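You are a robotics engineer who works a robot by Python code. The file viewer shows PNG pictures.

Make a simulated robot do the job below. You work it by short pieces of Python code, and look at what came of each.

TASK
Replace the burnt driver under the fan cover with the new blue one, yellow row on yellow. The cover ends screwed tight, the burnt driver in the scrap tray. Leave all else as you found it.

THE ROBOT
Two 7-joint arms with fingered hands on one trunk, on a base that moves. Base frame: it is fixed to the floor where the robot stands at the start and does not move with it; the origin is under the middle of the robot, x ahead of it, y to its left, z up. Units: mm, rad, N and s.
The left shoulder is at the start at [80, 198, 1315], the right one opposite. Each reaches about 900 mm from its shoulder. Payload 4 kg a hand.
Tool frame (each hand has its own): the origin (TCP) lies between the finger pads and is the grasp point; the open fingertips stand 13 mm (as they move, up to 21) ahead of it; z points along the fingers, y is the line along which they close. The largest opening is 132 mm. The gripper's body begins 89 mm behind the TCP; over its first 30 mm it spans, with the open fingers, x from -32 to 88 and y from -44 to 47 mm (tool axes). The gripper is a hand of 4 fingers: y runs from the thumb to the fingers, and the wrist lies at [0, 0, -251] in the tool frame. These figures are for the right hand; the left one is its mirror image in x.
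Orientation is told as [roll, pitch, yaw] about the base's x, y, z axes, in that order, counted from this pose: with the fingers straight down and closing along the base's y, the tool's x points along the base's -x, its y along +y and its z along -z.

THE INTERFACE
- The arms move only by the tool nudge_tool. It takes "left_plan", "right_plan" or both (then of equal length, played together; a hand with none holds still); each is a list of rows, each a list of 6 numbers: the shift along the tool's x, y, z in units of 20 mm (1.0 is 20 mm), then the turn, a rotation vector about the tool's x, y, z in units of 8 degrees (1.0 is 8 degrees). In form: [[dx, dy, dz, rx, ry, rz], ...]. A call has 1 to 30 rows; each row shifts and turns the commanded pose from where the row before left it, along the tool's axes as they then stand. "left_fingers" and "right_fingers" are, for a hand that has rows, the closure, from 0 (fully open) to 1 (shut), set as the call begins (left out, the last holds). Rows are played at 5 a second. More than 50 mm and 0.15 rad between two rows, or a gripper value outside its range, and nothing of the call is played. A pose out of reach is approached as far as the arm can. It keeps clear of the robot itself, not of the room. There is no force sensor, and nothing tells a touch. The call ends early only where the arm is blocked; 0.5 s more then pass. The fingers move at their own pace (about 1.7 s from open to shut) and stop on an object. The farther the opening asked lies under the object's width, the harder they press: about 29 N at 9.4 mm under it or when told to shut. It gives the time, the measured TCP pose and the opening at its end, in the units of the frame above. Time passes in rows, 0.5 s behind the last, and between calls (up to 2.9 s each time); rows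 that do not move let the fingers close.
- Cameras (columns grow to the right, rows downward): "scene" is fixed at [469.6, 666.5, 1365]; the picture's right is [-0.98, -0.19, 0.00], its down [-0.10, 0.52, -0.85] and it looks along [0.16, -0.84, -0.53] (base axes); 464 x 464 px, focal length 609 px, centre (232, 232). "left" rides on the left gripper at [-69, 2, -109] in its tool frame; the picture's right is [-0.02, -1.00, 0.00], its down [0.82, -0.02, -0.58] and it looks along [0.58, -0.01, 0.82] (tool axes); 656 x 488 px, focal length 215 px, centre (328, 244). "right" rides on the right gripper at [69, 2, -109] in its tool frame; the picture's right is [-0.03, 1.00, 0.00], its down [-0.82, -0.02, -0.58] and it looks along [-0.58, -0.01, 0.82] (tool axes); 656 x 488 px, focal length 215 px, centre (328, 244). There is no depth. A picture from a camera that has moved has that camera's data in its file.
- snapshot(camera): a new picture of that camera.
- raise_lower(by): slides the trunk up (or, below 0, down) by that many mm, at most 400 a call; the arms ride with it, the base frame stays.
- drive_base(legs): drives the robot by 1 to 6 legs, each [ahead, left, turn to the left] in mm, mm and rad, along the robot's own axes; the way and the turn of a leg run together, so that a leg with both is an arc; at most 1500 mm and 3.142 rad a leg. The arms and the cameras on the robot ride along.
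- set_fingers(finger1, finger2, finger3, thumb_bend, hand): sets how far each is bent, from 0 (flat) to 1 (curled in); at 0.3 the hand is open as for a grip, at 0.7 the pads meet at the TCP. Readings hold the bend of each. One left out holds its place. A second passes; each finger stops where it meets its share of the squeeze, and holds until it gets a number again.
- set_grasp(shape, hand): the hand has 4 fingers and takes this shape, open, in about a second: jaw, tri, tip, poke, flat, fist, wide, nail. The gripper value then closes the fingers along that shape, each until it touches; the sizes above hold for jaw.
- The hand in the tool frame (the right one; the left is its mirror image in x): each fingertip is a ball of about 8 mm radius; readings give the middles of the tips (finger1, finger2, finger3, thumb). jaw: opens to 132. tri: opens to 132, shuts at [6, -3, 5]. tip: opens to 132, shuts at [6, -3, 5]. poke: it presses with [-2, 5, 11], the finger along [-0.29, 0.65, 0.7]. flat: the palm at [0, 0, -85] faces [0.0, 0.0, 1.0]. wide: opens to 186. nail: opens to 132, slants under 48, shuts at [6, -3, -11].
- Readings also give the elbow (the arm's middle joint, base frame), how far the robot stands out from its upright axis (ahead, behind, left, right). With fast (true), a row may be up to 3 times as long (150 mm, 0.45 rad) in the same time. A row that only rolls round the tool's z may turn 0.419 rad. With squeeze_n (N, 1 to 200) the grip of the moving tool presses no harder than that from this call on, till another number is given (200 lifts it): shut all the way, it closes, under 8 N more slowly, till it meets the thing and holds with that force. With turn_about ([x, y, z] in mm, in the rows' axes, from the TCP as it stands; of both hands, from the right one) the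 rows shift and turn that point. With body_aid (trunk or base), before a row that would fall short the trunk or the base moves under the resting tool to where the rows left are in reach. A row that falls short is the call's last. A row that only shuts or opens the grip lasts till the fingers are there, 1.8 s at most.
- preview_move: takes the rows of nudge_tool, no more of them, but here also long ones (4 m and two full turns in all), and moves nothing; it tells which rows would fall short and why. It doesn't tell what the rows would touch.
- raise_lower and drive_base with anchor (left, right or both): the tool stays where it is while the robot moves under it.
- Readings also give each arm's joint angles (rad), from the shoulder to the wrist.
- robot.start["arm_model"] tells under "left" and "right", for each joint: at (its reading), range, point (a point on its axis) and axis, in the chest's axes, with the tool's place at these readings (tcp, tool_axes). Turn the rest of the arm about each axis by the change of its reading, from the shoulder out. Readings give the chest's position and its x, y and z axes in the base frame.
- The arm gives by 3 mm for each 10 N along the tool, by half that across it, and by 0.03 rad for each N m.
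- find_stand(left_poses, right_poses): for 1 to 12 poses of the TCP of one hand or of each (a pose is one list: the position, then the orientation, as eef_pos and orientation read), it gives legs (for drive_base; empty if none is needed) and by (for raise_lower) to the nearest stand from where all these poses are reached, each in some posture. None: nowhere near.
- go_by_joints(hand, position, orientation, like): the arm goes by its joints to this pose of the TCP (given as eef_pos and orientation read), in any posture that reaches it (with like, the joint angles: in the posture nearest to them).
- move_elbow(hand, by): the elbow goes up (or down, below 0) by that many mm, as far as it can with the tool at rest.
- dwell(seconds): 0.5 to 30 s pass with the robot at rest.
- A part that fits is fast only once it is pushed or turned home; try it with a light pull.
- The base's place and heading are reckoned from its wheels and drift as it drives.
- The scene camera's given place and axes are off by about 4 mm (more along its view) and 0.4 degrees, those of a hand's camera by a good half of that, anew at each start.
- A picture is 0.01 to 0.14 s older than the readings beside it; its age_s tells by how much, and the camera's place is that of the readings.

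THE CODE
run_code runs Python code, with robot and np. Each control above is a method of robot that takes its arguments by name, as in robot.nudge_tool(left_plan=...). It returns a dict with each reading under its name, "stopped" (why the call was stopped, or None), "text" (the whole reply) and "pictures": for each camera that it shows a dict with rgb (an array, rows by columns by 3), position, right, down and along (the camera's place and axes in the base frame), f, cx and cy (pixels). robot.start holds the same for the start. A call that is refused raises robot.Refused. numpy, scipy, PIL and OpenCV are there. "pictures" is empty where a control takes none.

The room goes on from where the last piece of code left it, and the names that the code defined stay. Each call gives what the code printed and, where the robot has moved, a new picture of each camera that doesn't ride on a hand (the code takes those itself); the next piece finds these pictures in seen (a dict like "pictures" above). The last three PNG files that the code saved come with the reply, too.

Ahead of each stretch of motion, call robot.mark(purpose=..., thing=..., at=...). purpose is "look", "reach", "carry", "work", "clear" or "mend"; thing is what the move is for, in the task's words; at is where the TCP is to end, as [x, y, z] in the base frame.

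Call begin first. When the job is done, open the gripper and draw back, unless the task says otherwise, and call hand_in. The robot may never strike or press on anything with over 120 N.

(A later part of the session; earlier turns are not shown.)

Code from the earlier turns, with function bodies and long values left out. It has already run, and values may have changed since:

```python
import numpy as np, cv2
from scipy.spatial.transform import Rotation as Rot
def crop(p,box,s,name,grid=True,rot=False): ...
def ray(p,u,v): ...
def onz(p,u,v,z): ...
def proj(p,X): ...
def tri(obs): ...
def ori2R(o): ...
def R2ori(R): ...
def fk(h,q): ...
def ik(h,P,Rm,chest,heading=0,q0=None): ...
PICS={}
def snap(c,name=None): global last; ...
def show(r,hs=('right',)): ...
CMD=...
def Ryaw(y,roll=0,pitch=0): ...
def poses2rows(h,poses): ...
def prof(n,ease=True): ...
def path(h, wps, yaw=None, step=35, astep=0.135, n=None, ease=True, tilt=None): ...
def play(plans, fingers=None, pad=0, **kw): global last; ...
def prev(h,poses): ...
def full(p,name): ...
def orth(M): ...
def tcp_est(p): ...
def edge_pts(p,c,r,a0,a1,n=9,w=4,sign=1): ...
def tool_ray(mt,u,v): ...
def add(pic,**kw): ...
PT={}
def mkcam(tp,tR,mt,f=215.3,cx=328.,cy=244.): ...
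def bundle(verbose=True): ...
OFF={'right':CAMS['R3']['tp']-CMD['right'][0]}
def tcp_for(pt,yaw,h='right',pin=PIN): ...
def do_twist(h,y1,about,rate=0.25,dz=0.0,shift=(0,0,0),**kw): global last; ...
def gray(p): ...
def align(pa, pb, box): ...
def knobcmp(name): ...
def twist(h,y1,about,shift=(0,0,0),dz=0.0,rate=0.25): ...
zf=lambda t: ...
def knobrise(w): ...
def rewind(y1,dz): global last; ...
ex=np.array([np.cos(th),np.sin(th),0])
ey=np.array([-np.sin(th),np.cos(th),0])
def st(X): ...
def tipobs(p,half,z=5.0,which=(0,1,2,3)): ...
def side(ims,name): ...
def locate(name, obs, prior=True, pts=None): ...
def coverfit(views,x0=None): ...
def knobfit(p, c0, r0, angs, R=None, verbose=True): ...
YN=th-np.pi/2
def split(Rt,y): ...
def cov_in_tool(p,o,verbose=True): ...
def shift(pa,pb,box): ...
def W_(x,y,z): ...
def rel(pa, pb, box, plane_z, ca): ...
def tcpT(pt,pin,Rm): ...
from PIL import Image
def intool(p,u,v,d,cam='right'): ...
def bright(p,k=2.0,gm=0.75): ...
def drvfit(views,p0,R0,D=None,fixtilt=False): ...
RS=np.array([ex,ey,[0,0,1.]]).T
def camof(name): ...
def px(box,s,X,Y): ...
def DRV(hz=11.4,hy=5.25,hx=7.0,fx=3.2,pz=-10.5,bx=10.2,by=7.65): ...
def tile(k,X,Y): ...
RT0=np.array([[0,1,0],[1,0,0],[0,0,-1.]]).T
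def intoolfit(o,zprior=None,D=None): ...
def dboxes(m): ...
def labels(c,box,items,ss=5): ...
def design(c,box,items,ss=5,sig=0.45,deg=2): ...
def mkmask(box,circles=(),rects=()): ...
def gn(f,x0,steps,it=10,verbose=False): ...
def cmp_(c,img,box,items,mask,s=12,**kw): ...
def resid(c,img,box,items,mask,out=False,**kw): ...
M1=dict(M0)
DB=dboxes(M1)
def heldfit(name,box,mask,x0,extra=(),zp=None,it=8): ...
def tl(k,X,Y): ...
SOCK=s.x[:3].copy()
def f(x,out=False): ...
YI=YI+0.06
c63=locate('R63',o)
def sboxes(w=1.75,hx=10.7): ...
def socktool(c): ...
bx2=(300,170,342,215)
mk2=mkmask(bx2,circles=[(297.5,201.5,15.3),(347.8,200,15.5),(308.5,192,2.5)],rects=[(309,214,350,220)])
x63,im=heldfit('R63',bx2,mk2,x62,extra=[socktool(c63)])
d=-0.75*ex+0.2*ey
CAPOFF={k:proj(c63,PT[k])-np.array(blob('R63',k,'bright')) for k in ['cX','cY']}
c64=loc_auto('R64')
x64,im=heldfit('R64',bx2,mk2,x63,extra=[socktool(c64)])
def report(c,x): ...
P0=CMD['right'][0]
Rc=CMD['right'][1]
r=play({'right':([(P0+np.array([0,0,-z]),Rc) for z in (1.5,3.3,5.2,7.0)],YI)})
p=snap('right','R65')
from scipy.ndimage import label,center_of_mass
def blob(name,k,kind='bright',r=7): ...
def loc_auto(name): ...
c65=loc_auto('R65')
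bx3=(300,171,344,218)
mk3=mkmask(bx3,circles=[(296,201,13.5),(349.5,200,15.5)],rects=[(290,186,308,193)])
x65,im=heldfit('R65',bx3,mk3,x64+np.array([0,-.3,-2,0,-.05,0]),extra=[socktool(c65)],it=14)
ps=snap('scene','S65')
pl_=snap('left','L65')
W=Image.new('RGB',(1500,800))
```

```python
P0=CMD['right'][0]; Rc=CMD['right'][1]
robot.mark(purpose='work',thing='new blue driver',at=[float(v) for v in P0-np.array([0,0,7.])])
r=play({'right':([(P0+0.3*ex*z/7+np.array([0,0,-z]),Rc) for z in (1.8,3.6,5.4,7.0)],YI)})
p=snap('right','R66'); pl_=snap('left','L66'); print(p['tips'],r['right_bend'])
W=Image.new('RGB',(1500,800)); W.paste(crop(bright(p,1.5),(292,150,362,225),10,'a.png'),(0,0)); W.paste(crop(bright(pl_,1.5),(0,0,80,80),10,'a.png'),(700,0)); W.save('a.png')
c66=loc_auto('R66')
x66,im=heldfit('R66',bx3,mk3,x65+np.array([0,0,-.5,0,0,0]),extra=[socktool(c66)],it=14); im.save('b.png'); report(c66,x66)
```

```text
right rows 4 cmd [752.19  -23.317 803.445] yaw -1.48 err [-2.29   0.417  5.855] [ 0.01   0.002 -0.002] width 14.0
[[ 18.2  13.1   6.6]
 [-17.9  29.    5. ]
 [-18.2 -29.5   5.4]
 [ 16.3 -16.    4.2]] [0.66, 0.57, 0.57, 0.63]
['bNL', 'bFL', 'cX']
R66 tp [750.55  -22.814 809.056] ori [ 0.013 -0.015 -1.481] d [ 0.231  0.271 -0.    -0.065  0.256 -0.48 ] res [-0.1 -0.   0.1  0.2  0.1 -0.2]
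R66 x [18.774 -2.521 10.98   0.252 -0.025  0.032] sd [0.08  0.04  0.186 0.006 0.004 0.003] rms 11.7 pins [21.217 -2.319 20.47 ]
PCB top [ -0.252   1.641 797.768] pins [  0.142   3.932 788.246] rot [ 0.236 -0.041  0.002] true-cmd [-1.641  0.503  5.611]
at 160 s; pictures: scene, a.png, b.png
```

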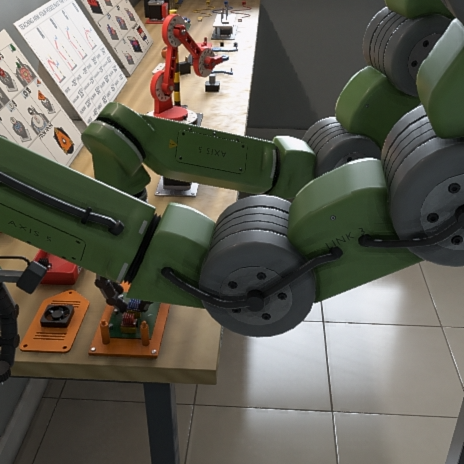

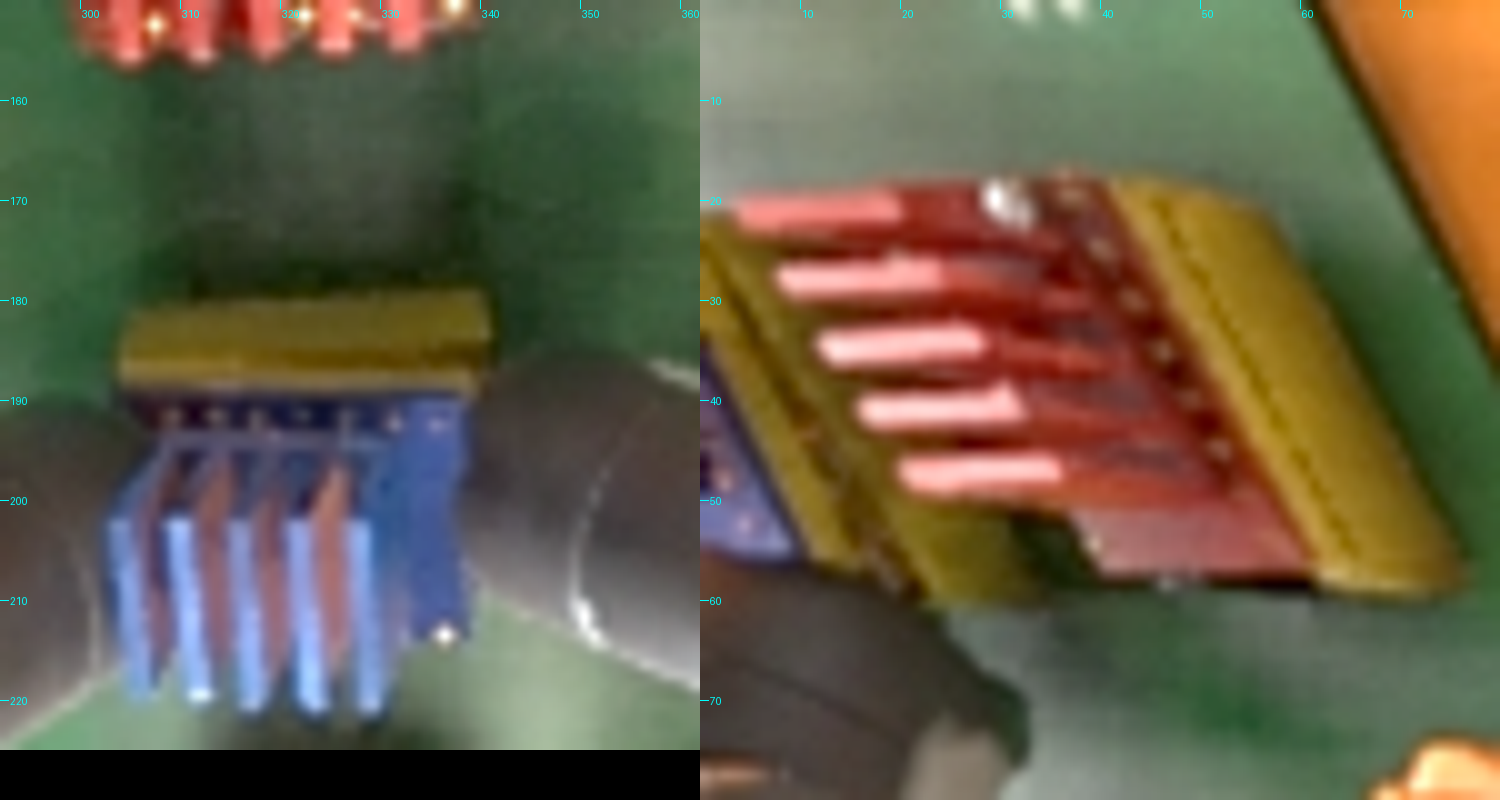

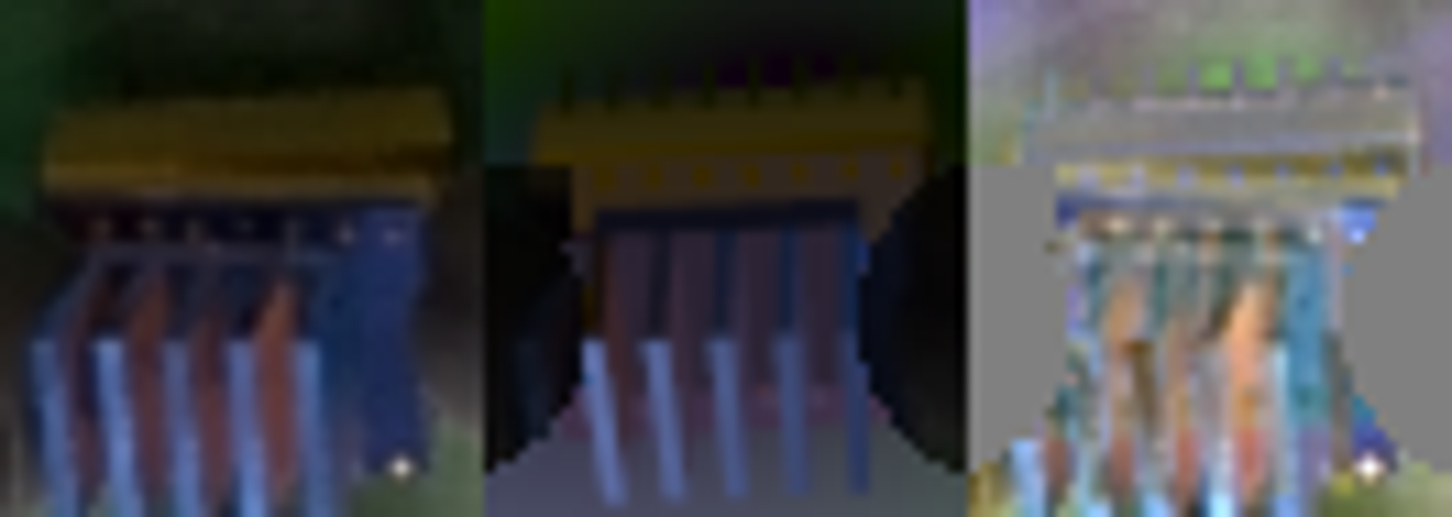

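```python
b66=(292,150)
o66={k:px(b66,10,*v) for k,v in {'dy1':(172,418),'dy2':(214,417),'dy3':(258,420),'dy5':(348,420),'dy6':(394,423),'dy7':(438,424),'dk7':(444,634),'fy0':(122,520),'fy1':(178,520),'fy2':(238,520),'fy3':(300,521),'fy4':(360,521),'fk0':(145,702),'fk1':(200,703),'fk2':(256,713),'fk3':(314,715),'fk4':(372,715)}.items()}
P,R=intoolfit(o66); x0=np.r_[P,Rot.from_matrix(RT0.T@R).as_rotvec()]
bx4=(299,175,345,226); mk4=mkmask(bx4,circles=[(294,204,11)],rects=[(290,188,305,202),(339.5,185,350,212)])
x66,im=heldfit('R66',bx4,mk4,x0,extra=[socktool(c66)],it=14); im.save('b.png'); report(c66,x66)
crop(bright(PICS['R66'],1.5),(262,160,392,250),10,'a.png')
```

```text
P [17.909 -3.539  2.998] rot(drv x,y,z) [-0.041 -0.152  0.024] sd [0.239 0.076 0.532 0.008 0.008 0.007] rms 0.272704856508179 pin centre [17.533 -2.063 12.573]
R66 x [16.891 -3.344  5.264 -0.031 -0.184  0.035] sd [0.085 0.05  0.168 0.006 0.004 0.003] rms 12.8 pins [16.616 -1.547 14.896]
PCB top [ -1.202  -0.128 803.501] pins [  0.701  -0.606 793.898] rot [-0.049 -0.195  0.004] true-cmd [-1.641  0.503  5.611]
at 160 s; pictures: b.png, a.png
```

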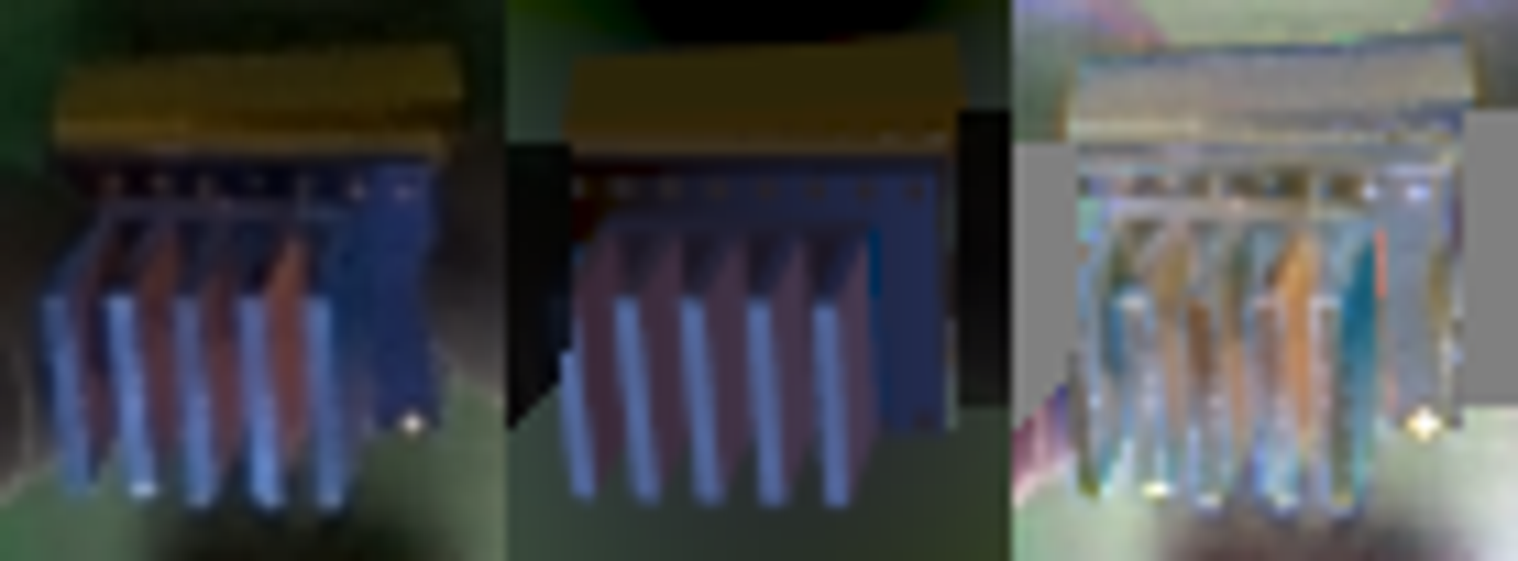

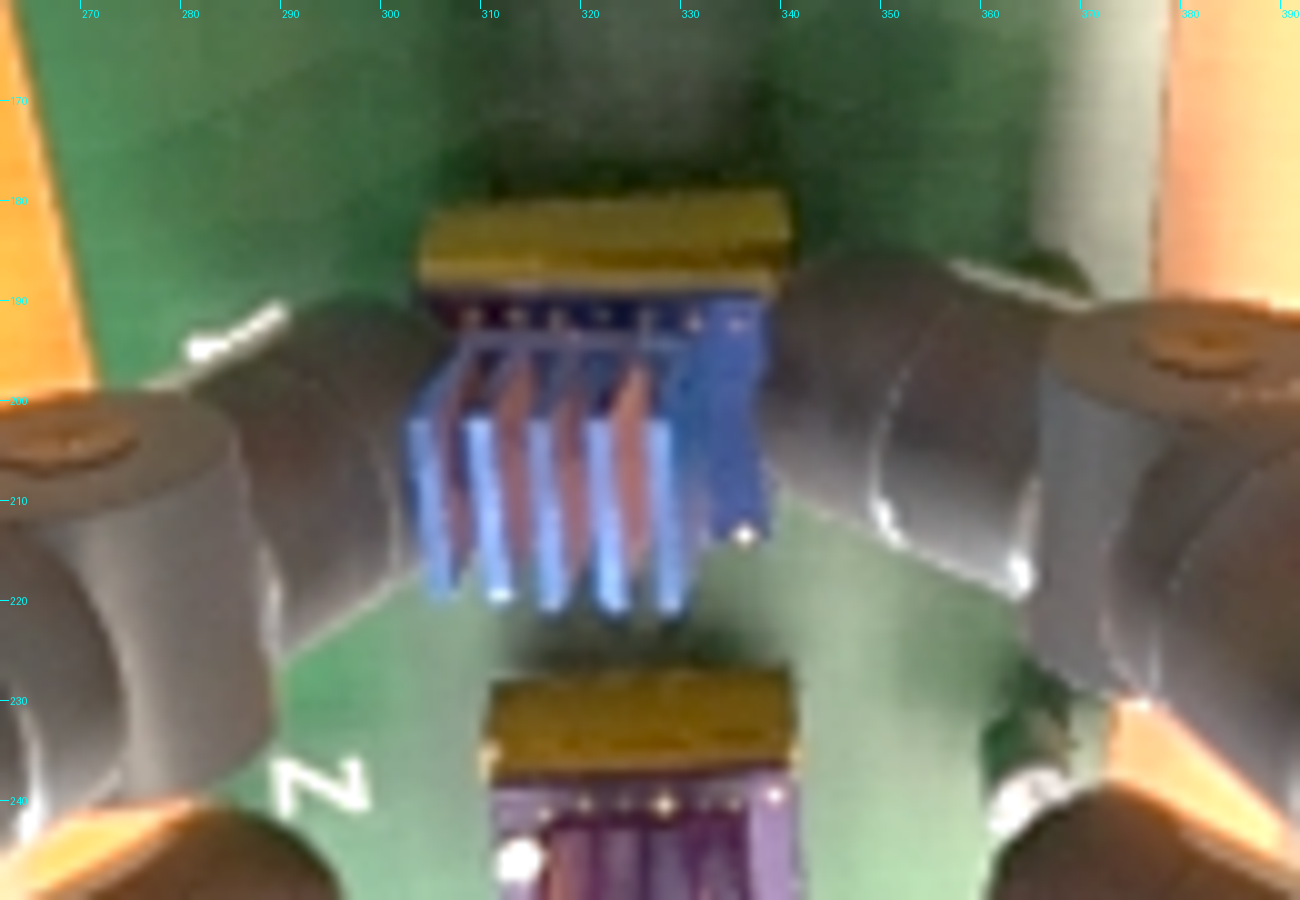

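```python
P0=CMD['right'][0]; Rc=CMD['right'][1]
robot.mark(purpose='clear',thing='new blue driver',at=[float(v) for v in P0+np.array([0,0,32.])])
r=play({'right':([(P0+np.array([0,0,z]),Rc) for z in (1.8,3.5)],YI)})
r=robot.set_fingers(finger1=0.605,thumb_bend=0.59,hand='right'); last=r; print(r['right_fingertips'],r['right_bend'])
p=snap('right','R67'); crop(bright(p,1.5),(262,160,392,250),10,'a.png')
```

```text
right rows 2 cmd [752.19  -23.317 806.945] yaw -1.48 err [-1.79  -1.283  4.555] [ 0.006  0.001 -0.   ] width 13.4
[[17.8, 23.0, 5.7], [-17.9, 29.0, 5.0], [-18.2, -29.5, 5.4], [18.5, -26.9, 4.8]] [0.6, 0.57, 0.57, 0.59]
at 162 s; pictures: scene, a.png
```

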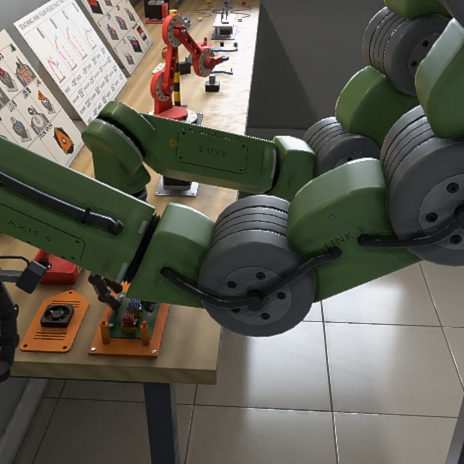

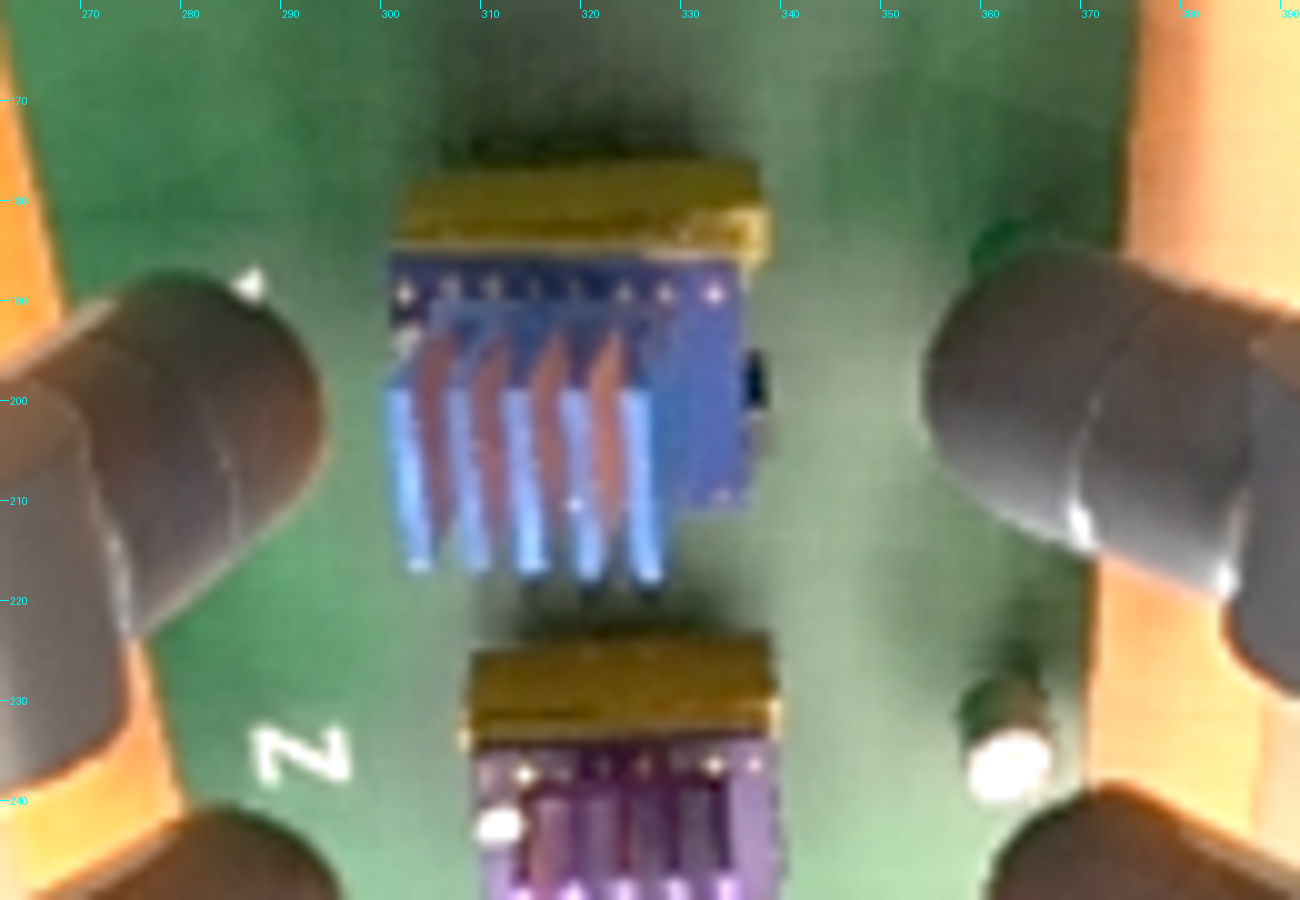

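```python
c67=loc_auto('R67')
bx4=(296,172,343,222); mk4=mkmask(bx4,circles=[(302.5,194.5,2)])
x67,im=heldfit('R67',bx4,mk4,x66+np.array([1,-1.2,2,0,0,0]),extra=[socktool(c67)],it=14); im.save('b.png'); report(c67,x67)
OFF['right']=np.array([-1.2,-0.5,2.1])
PP=np.array([18.3,0,17.6])
Rp=Ryaw(YN)
HP=W_(-2.0,0,820.5)-Rp@PP-OFF['right']; print(HP)
P0=CMD['right'][0]
robot.mark(purpose='reach',thing='new blue driver',at=[float(v) for v in HP])
r=play({'right':path('right',[P0+np.array([-0.5,0,16.]),HP],yaw=YN,n=4)})
r=robot.set_fingers(finger1=0.71,thumb_bend=0.71,hand='right'); last=r; print(r['right_fingertips'],r['right_bend'])
p=snap('right','R68'); pl_=snap('left','L68')
W=Image.new('RGB',(1500,800)); W.paste(crop(bright(p,1.5),(292,150,362,225),10,'a.png'),(0,0)); W.paste(crop(bright(pl_,1.5),(0,0,80,80),10,'a.png'),(700,0)); W.save('a.png')
```

```text
['bNL', 'cX']
R67 tp [751.884 -24.027 810.975] ori [ 0.02  -0.022 -1.483] d [0.001 0.189 0.401 0.143 0.074 0.054] res [-0. -0.  0.  0.]
R67 x [17.958 -4.618  7.205 -0.02  -0.182  0.037] sd [0.077 0.037 0.148 0.005 0.003 0.003] rms 12.0 pins [17.796 -2.845 16.844]
PCB top [ -1.154  -0.466 803.284] pins [  0.794  -0.907 793.688] rot [-0.046 -0.2    0.005] true-cmd [-0.307 -0.71   4.03 ]
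[748.386 -23.998 836.   ]
right rows 4 cmd [748.386 -23.998 836.   ] yaw -1.45 err [-0.886 -1.702  2.9  ] [ 0.002 -0.002 -0.004] width 36.2
[[18.0, 8.6, 4.9], [-17.9, 29.0, 5.0], [-18.2, -29.5, 5.4], [18.1, -7.5, 4.5]] [0.7, 0.57, 0.57, 0.71]
at 164 s; pictures: scene, b.png, a.png
```

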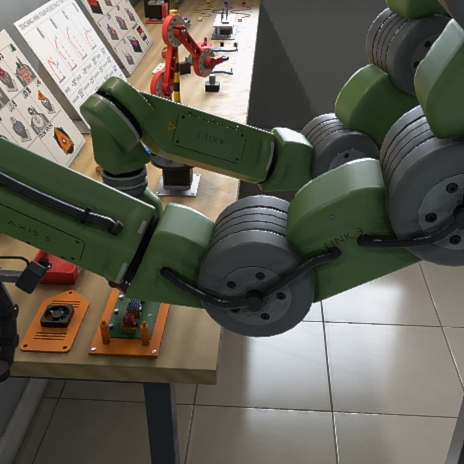

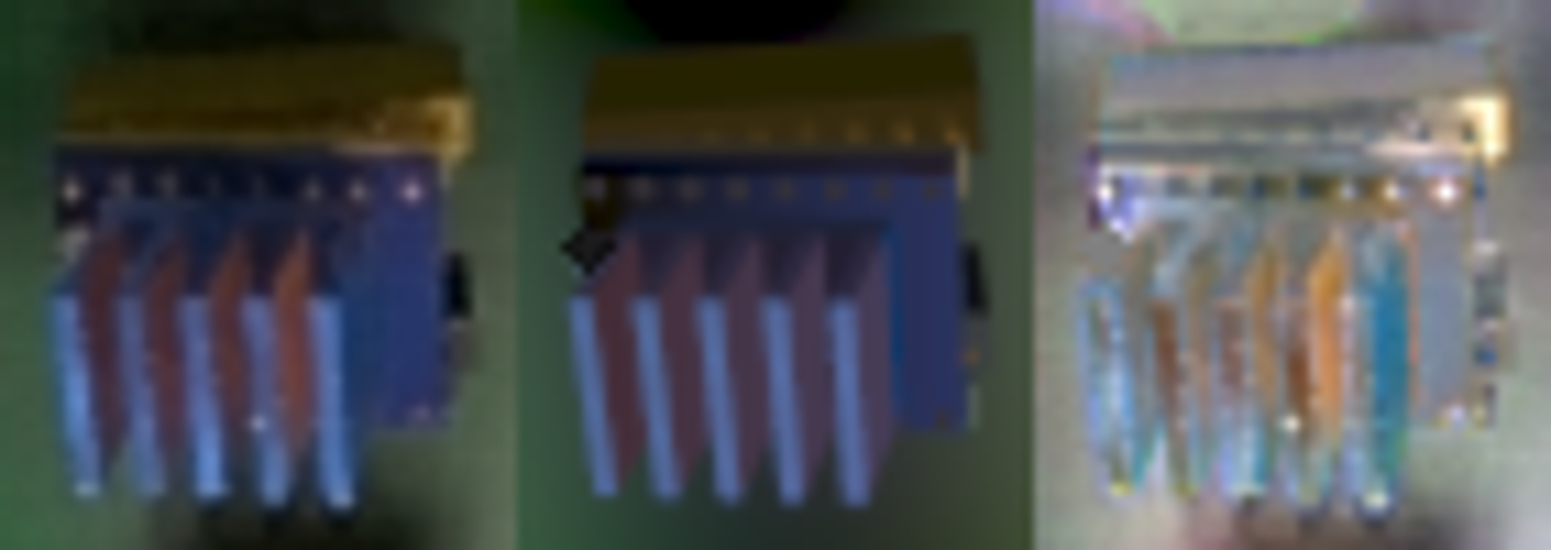

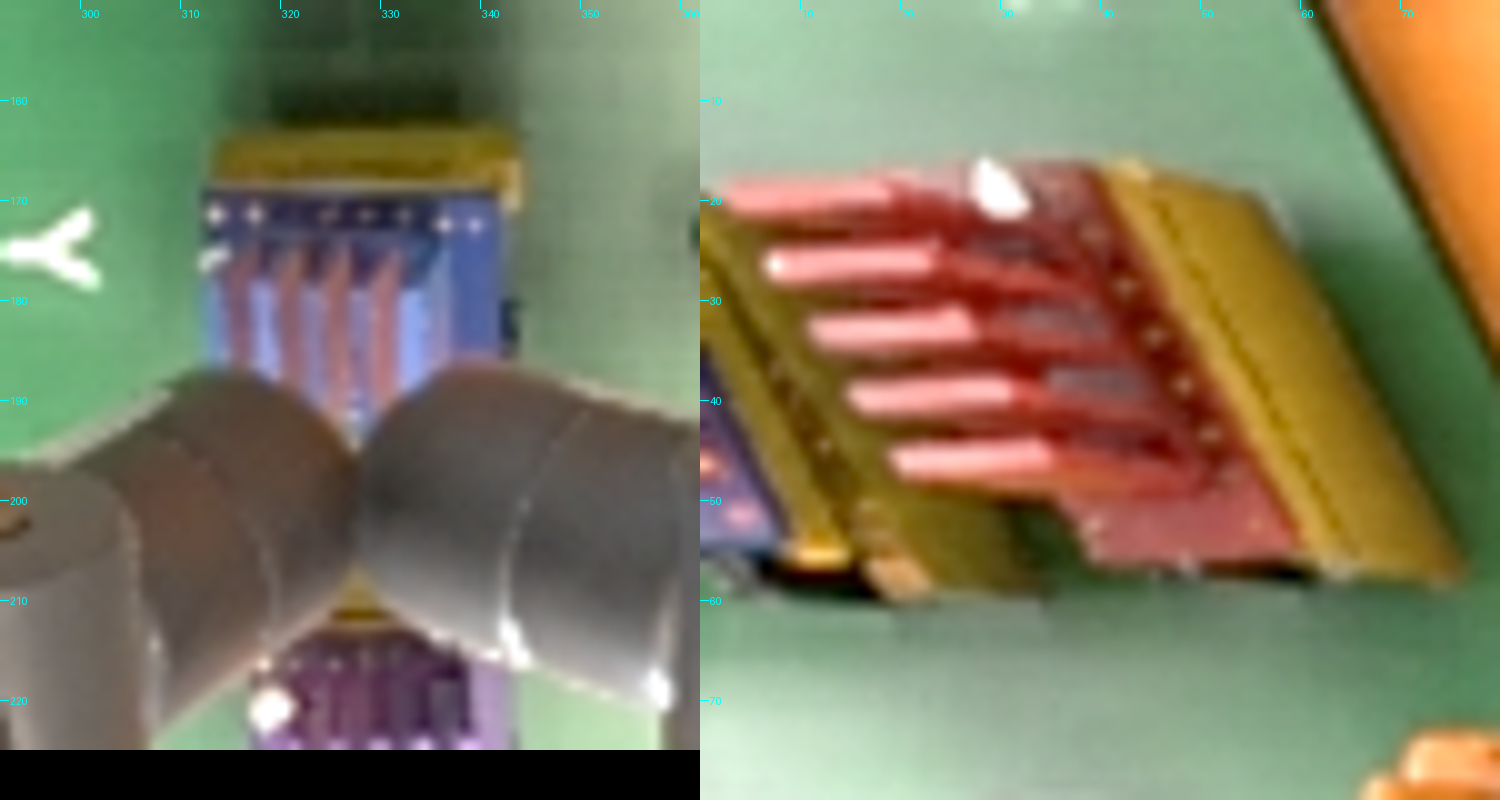

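```python
c68=loc_auto('R68'); tip=st(c68['tp']+c68['tR']@PP); print('press point',tip)
P0=CMD['right'][0]; Rc=CMD['right'][1]
d0=(-2.3-tip[0])*ex+(0.0-tip[1])*ey; print(d0)
poses=[(P0+d0+dx*ex+np.array([0,0,z-P0[2]]),Rc) for dx,z in [(0,833),(0.3,829.5),(1.3,826),(2.3,822.5),(3.0,819.5)]]
robot.mark(purpose='work',thing='new blue driver',at=[float(v) for v in poses[-1][0]])
r=play({'right':(poses,YN)})
p=snap('right','R69'); pl_=snap('left','L69'); print(p['tips'])
W=Image.new('RGB',(1500,800)); W.paste(crop(bright(p,1.5),(292,150,362,225),10,'a.png'),(0,0)); W.paste(crop(bright(pl_,1.5),(0,0,80,80),10,'a.png'),(700,0)); W.save('a.png')
c69=loc_auto('R69'); print('press point',st(c69['tp']+c69['tR']@PP))
```

```text
['bNL', 'bFL', 'cX', 'cY']
R68 tp [747.841 -25.321 838.996] ori [-0.001 -0.    -1.456] d [-0.395 -0.313 -0.166 -0.003 -0.027 -0.435] res [ 0.1 -0.   0.  -0.  -0.   0.1 -0.1 -0. ]
press point [ -1.345  -0.902 821.39 ]
[-1.056  0.78   0.   ]
right rows 5 cmd [750.308 -22.856 819.5  ] yaw -1.45 err [-0.908 -1.144  7.   ] [ 0.01   0.001 -0.   ] width 0.1
[[ 18.2   7.2   4.2]
 [-17.9  29.    5. ]
 [-18.2 -29.5   5.4]
 [ 17.6  -7.3   3.8]]
['bNL', 'bFL', 'cX', 'cY']
R69 tp [749.163 -24.093 826.867] ori [-0.     0.01  -1.452] d [-0.341 -0.292 -0.253 -0.006 -0.078 -0.652] res [ 0.  -0.   0.1  0.  -0.  -0.  -0.2 -0. ]
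press point [  0.044   0.332 809.444]
at 166 s; pictures: scene, a.png
```

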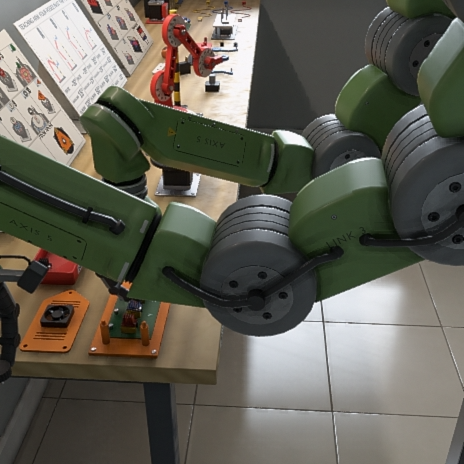

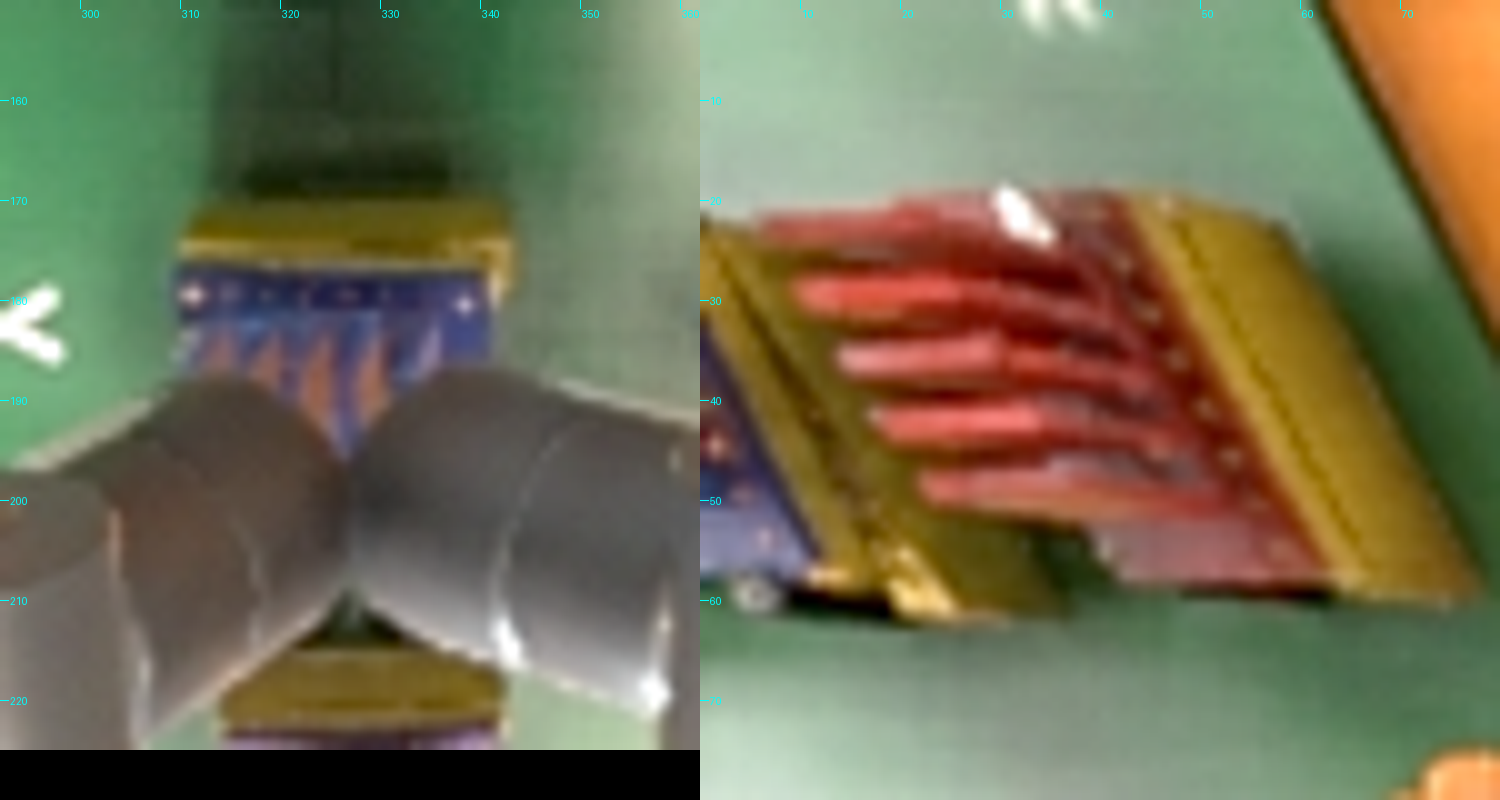

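```python
def seatfit(name,c,box,mask,x0,it=12,s=14,free=(0,1,2,3,4,5)):
    img=PICS[name]['rgb']; x0=np.array(x0,float); free=list(free)
    def full_(y): x=x0.copy(); x[free]=y; return x
    def it_(x): return [(W_(*x[:3]),RS@Rot.from_rotvec(x[3:6]).as_matrix(),DB),(SOCK,RS,sboxes())]
    y,sd,rms=gn(lambda y: resid(c,img,box,it_(full_(y)),mask),x0[free],np.array([.12,.12,.3,.012,.012,.012])[free],it=it); x=full_(y)
    print(name,'station pose',x,'sd',sd,'rms',round(rms,1)); return x,cmp_(c,img,box,it_(x),mask,s=s)
bx5=(306,167,347,197); mk5=mkmask(bx5,circles=[(314,202,15.2),(340.5,201,15.2),(310.5,186,2)])
x69,im=seatfit('R69',c69,bx5,mk5,[-1.15,-.45,803.3,-.046,-.2,0],s=12)
bx6=(309,160,348,194); mk6=mkmask(bx6,circles=[(314.5,201.5,15.2),(341,200.5,15.2),(313,176,2)])
x68,im2=seatfit('R68',c68,bx6,mk6,[-1.15,-.45,803.3,-.046,-.2,0],s=12)
W=Image.new('RGB',(1500,800)); W.paste(im2,(0,0)); W.paste(im,(0,420)); W.save('a.png')
```

```text
R69 station pose [ -0.972   0.012 803.504  -0.023  -0.186  -0.005] sd [0.021 0.042 0.096 0.005 0.003 0.003] rms 7.0
R68 station pose [ -1.168  -0.345 802.924  -0.039  -0.206   0.02 ] sd [0.037 0.079 0.221 0.007 0.004 0.004] rms 10.3
at 166 s; pictures: a.png
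```

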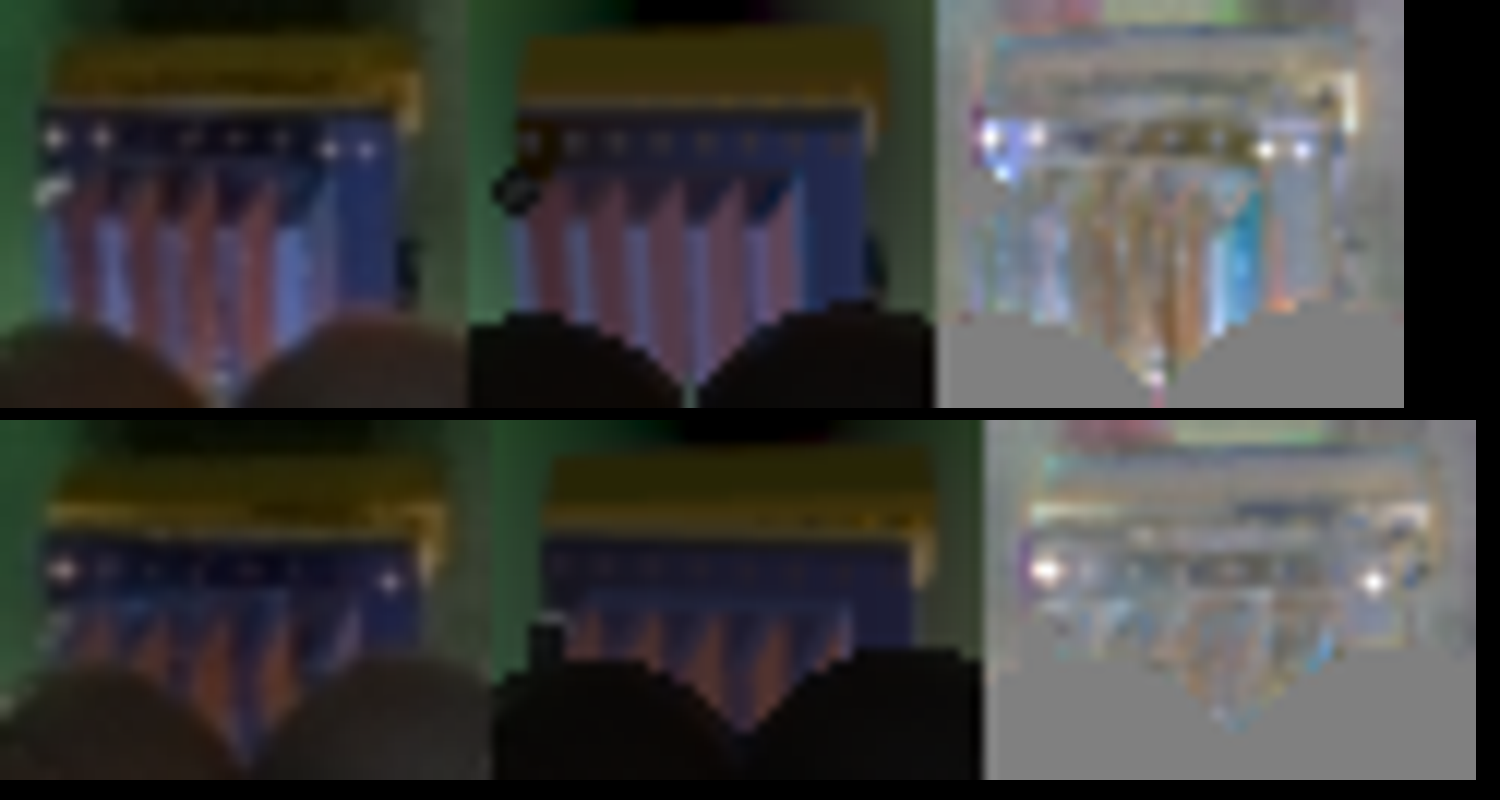

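```python
P0=CMD['right'][0]; Rc=CMD['right'][1]
poses=[(P0+dx*ex-0.3*ey+np.array([0,0,z-P0[2]]),Rc) for dx,z in [(0,824),(2.5,828),(7,829),(9,827),(9.2,823),(10,819.5),(11.3,816),(12,813.5),(12.2,811.5)]]
robot.mark(purpose='mend',thing='new blue driver',at=[float(v) for v in poses[-1][0]])
r=play({'right':(poses,YN)})
p=snap('right','R70'); pl_=snap('left','L70'); print(p['tips'])
W=Image.new('RGB',(1500,800)); W.paste(crop(bright(p,1.5),(282,150,352,225),10,'a.png'),(0,0)); W.paste(crop(bright(pl_,1.5),(0,0,80,80),10,'a.png'),(700,0)); W.save('a.png')
c70=loc_auto('R70'); print('press point',st(c70['tp']+c70['tR']@PP))
```

```text
right rows 9 cmd [762.455 -21.681 811.5  ] yaw -1.45 err [-2.155 -2.819 14.4  ] [ 0.015 -0.    -0.002] width 0.1
[[ 17.7   8.3   4.8]
 [-17.9  29.    5. ]
 [-18.2 -29.5   5.4]
 [ 19.   -4.6   4.6]]
['cY']
R70 tp [761.643 -23.491 826.171] ori [ 0.004  0.015 -1.452] d [-0.135  0.888 -0.309  0.086  0.032  0.054] res [-0.  -0.1]
press point [ 12.582  -0.479 808.852]
at 168 s; pictures: scene, a.png
```

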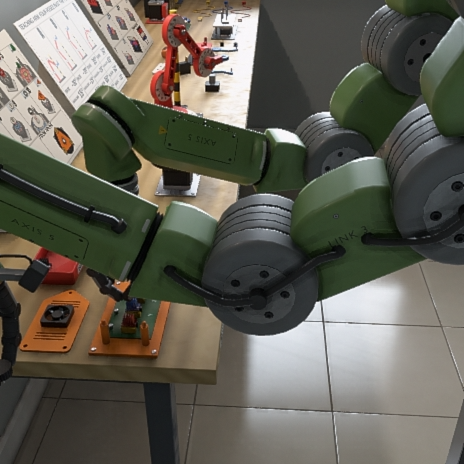

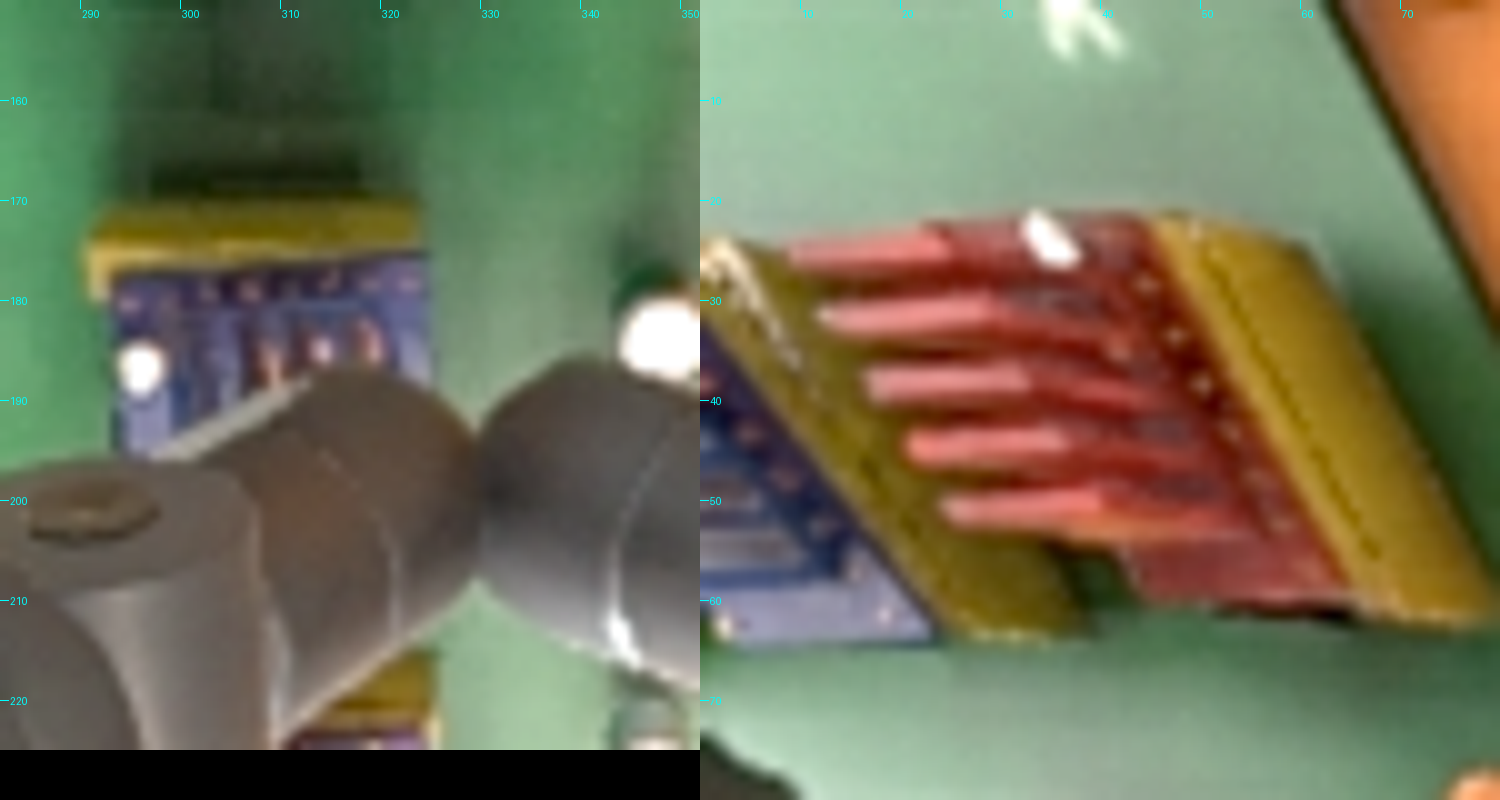

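```python
bx7=(287,167,329,198); mk7=mkmask(bx7,circles=[(315.5,201,15),(296,187,3.2),(304,203,10.5),(309,200,12),(298,205,10)])
x70,im=seatfit('R70',c70,bx7,mk7,[0.5,0,802,0,0.1,0],s=12); im.save('a.png')
Image.fromarray(PICS['R70']['rgb']).resize((1312,976),Image.BICUBIC).save('r.png')
```

```text
R70 station pose [  0.654  -0.047 802.634   0.051   0.114   0.019] sd [0.042 0.053 0.157 0.006 0.004 0.004] rms 9.5
at 168 s; pictures: a.png, r.png
```

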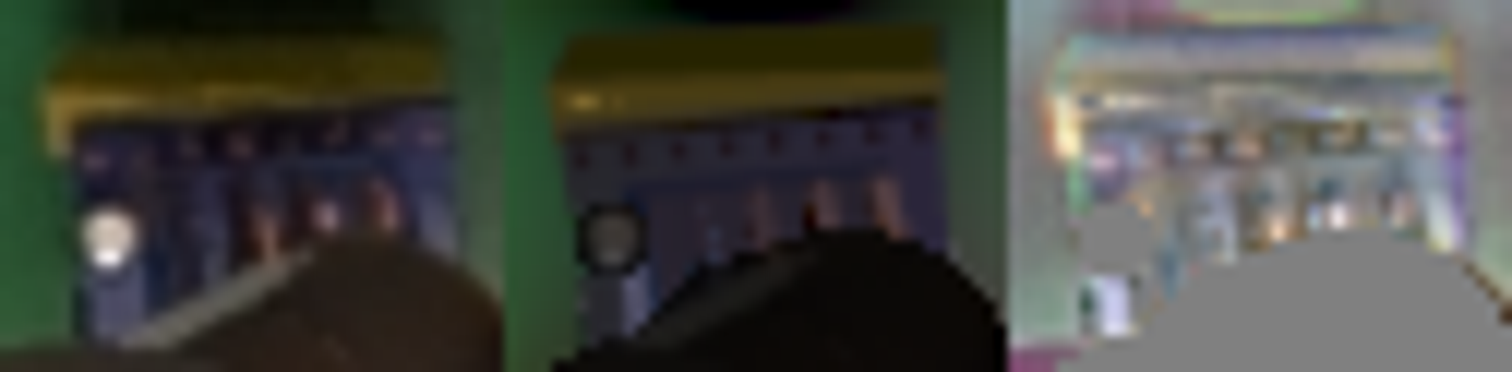

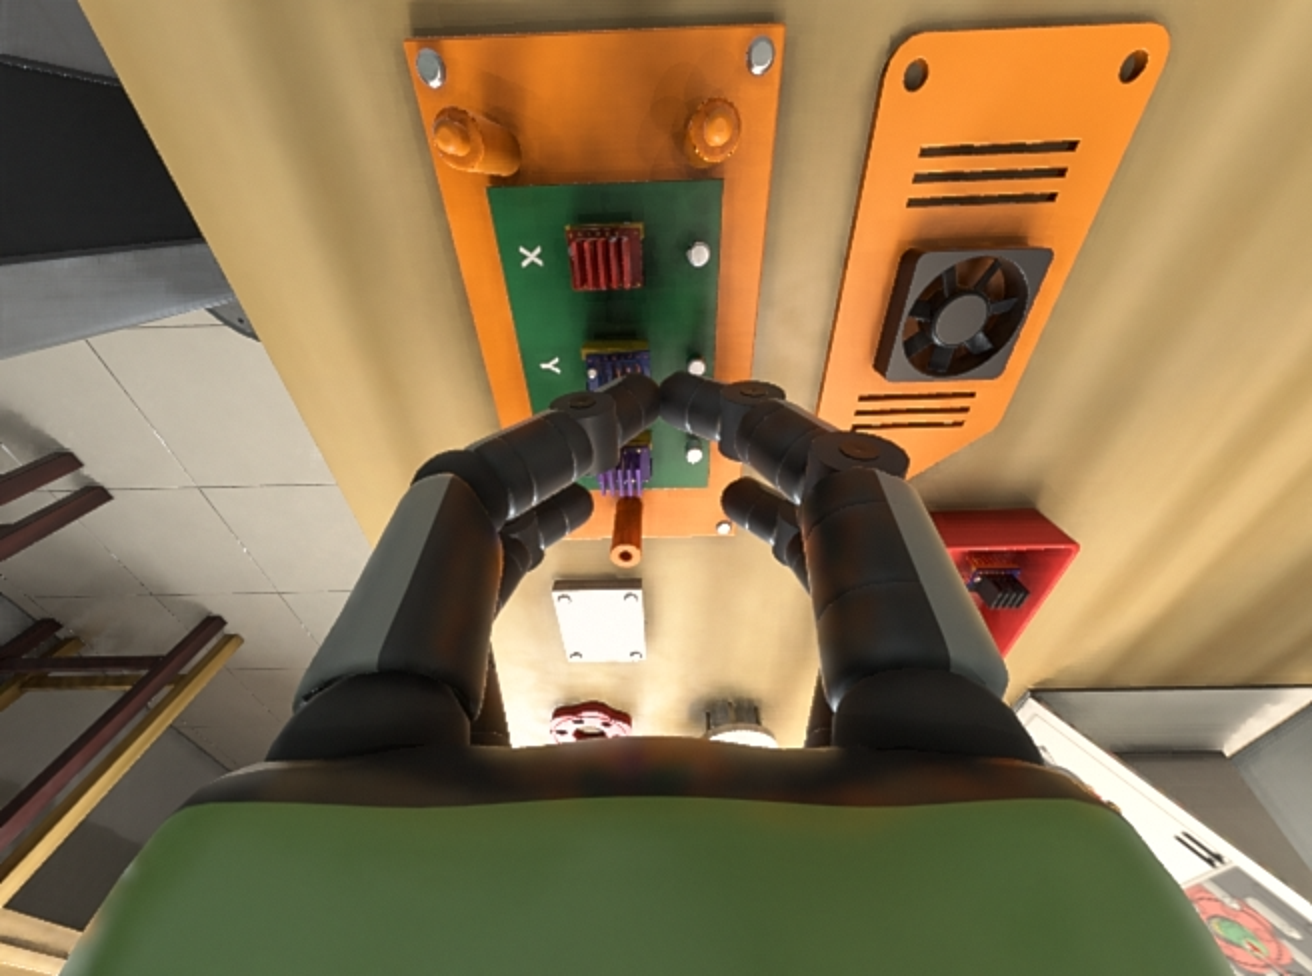

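```python
P0=CMD['right'][0]; Rc=CMD['right'][1]
poses=[(P0+dx*ex+dy*ey+np.array([0,0,dz]),Rc) for dx,dy,dz in [(-2,0.3,0.3),(-4,0.6,0.7),(-6,0.8,1.0)]]
robot.mark(purpose='mend',thing='new blue driver',at=[float(v) for v in poses[-1][0]])
r=play({'right':(poses,YN)})
p=snap('right','R71'); pl_=snap('left','L71'); print(p['tips'])
W=Image.new('RGB',(1500,800)); W.paste(crop(bright(p,1.5),(282,150,352,225),10,'a.png'),(0,0)); W.paste(crop(bright(pl_,1.5),(0,0,80,80),10,'a.png'),(700,0)); W.save('a.png')
def loc_auto(name,pre=None):
    if pre is None:
        o={k:blob(name,k,'grey') for k in ['bNL','bFL']}; o={k:v for k,v in o.items() if v is not None}
        for k in ['cX','cY']:
            b=blob(name,k,'bright')
            if b is not None: o[k]=tuple(np.array(b)+CAPOFF[k])
    print(list(o)); return locate(name,o)
c71=loc_auto('R71'); print('press point',st(c71['tp']+c71['tR']@PP))
```

```text
right rows 3 cmd [756.402 -21.611 812.5  ] yaw -1.45 err [ 1.298 -1.789 13.2  ] [ 0.013 -0.008 -0.003] width 0.1
[[ 18.3   9.4   5.7]
 [-17.9  29.    5. ]
 [-18.2 -29.5   5.4]
 [ 17.8  -1.9   2.8]]
['bNL', 'bFL', 'cX', 'cY']
R71 tp [757.491 -23.186 825.184] ori [ 0.008  0.012 -1.454] d [ 0.089  0.138 -0.317 -0.457 -0.125 -0.529] res [ 0.1 -0.  -0.   0.1 -0.  -0.4 -0.1  0.3]
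press point [  8.612   0.277 807.815]
at 169 s; pictures: scene, a.png
```

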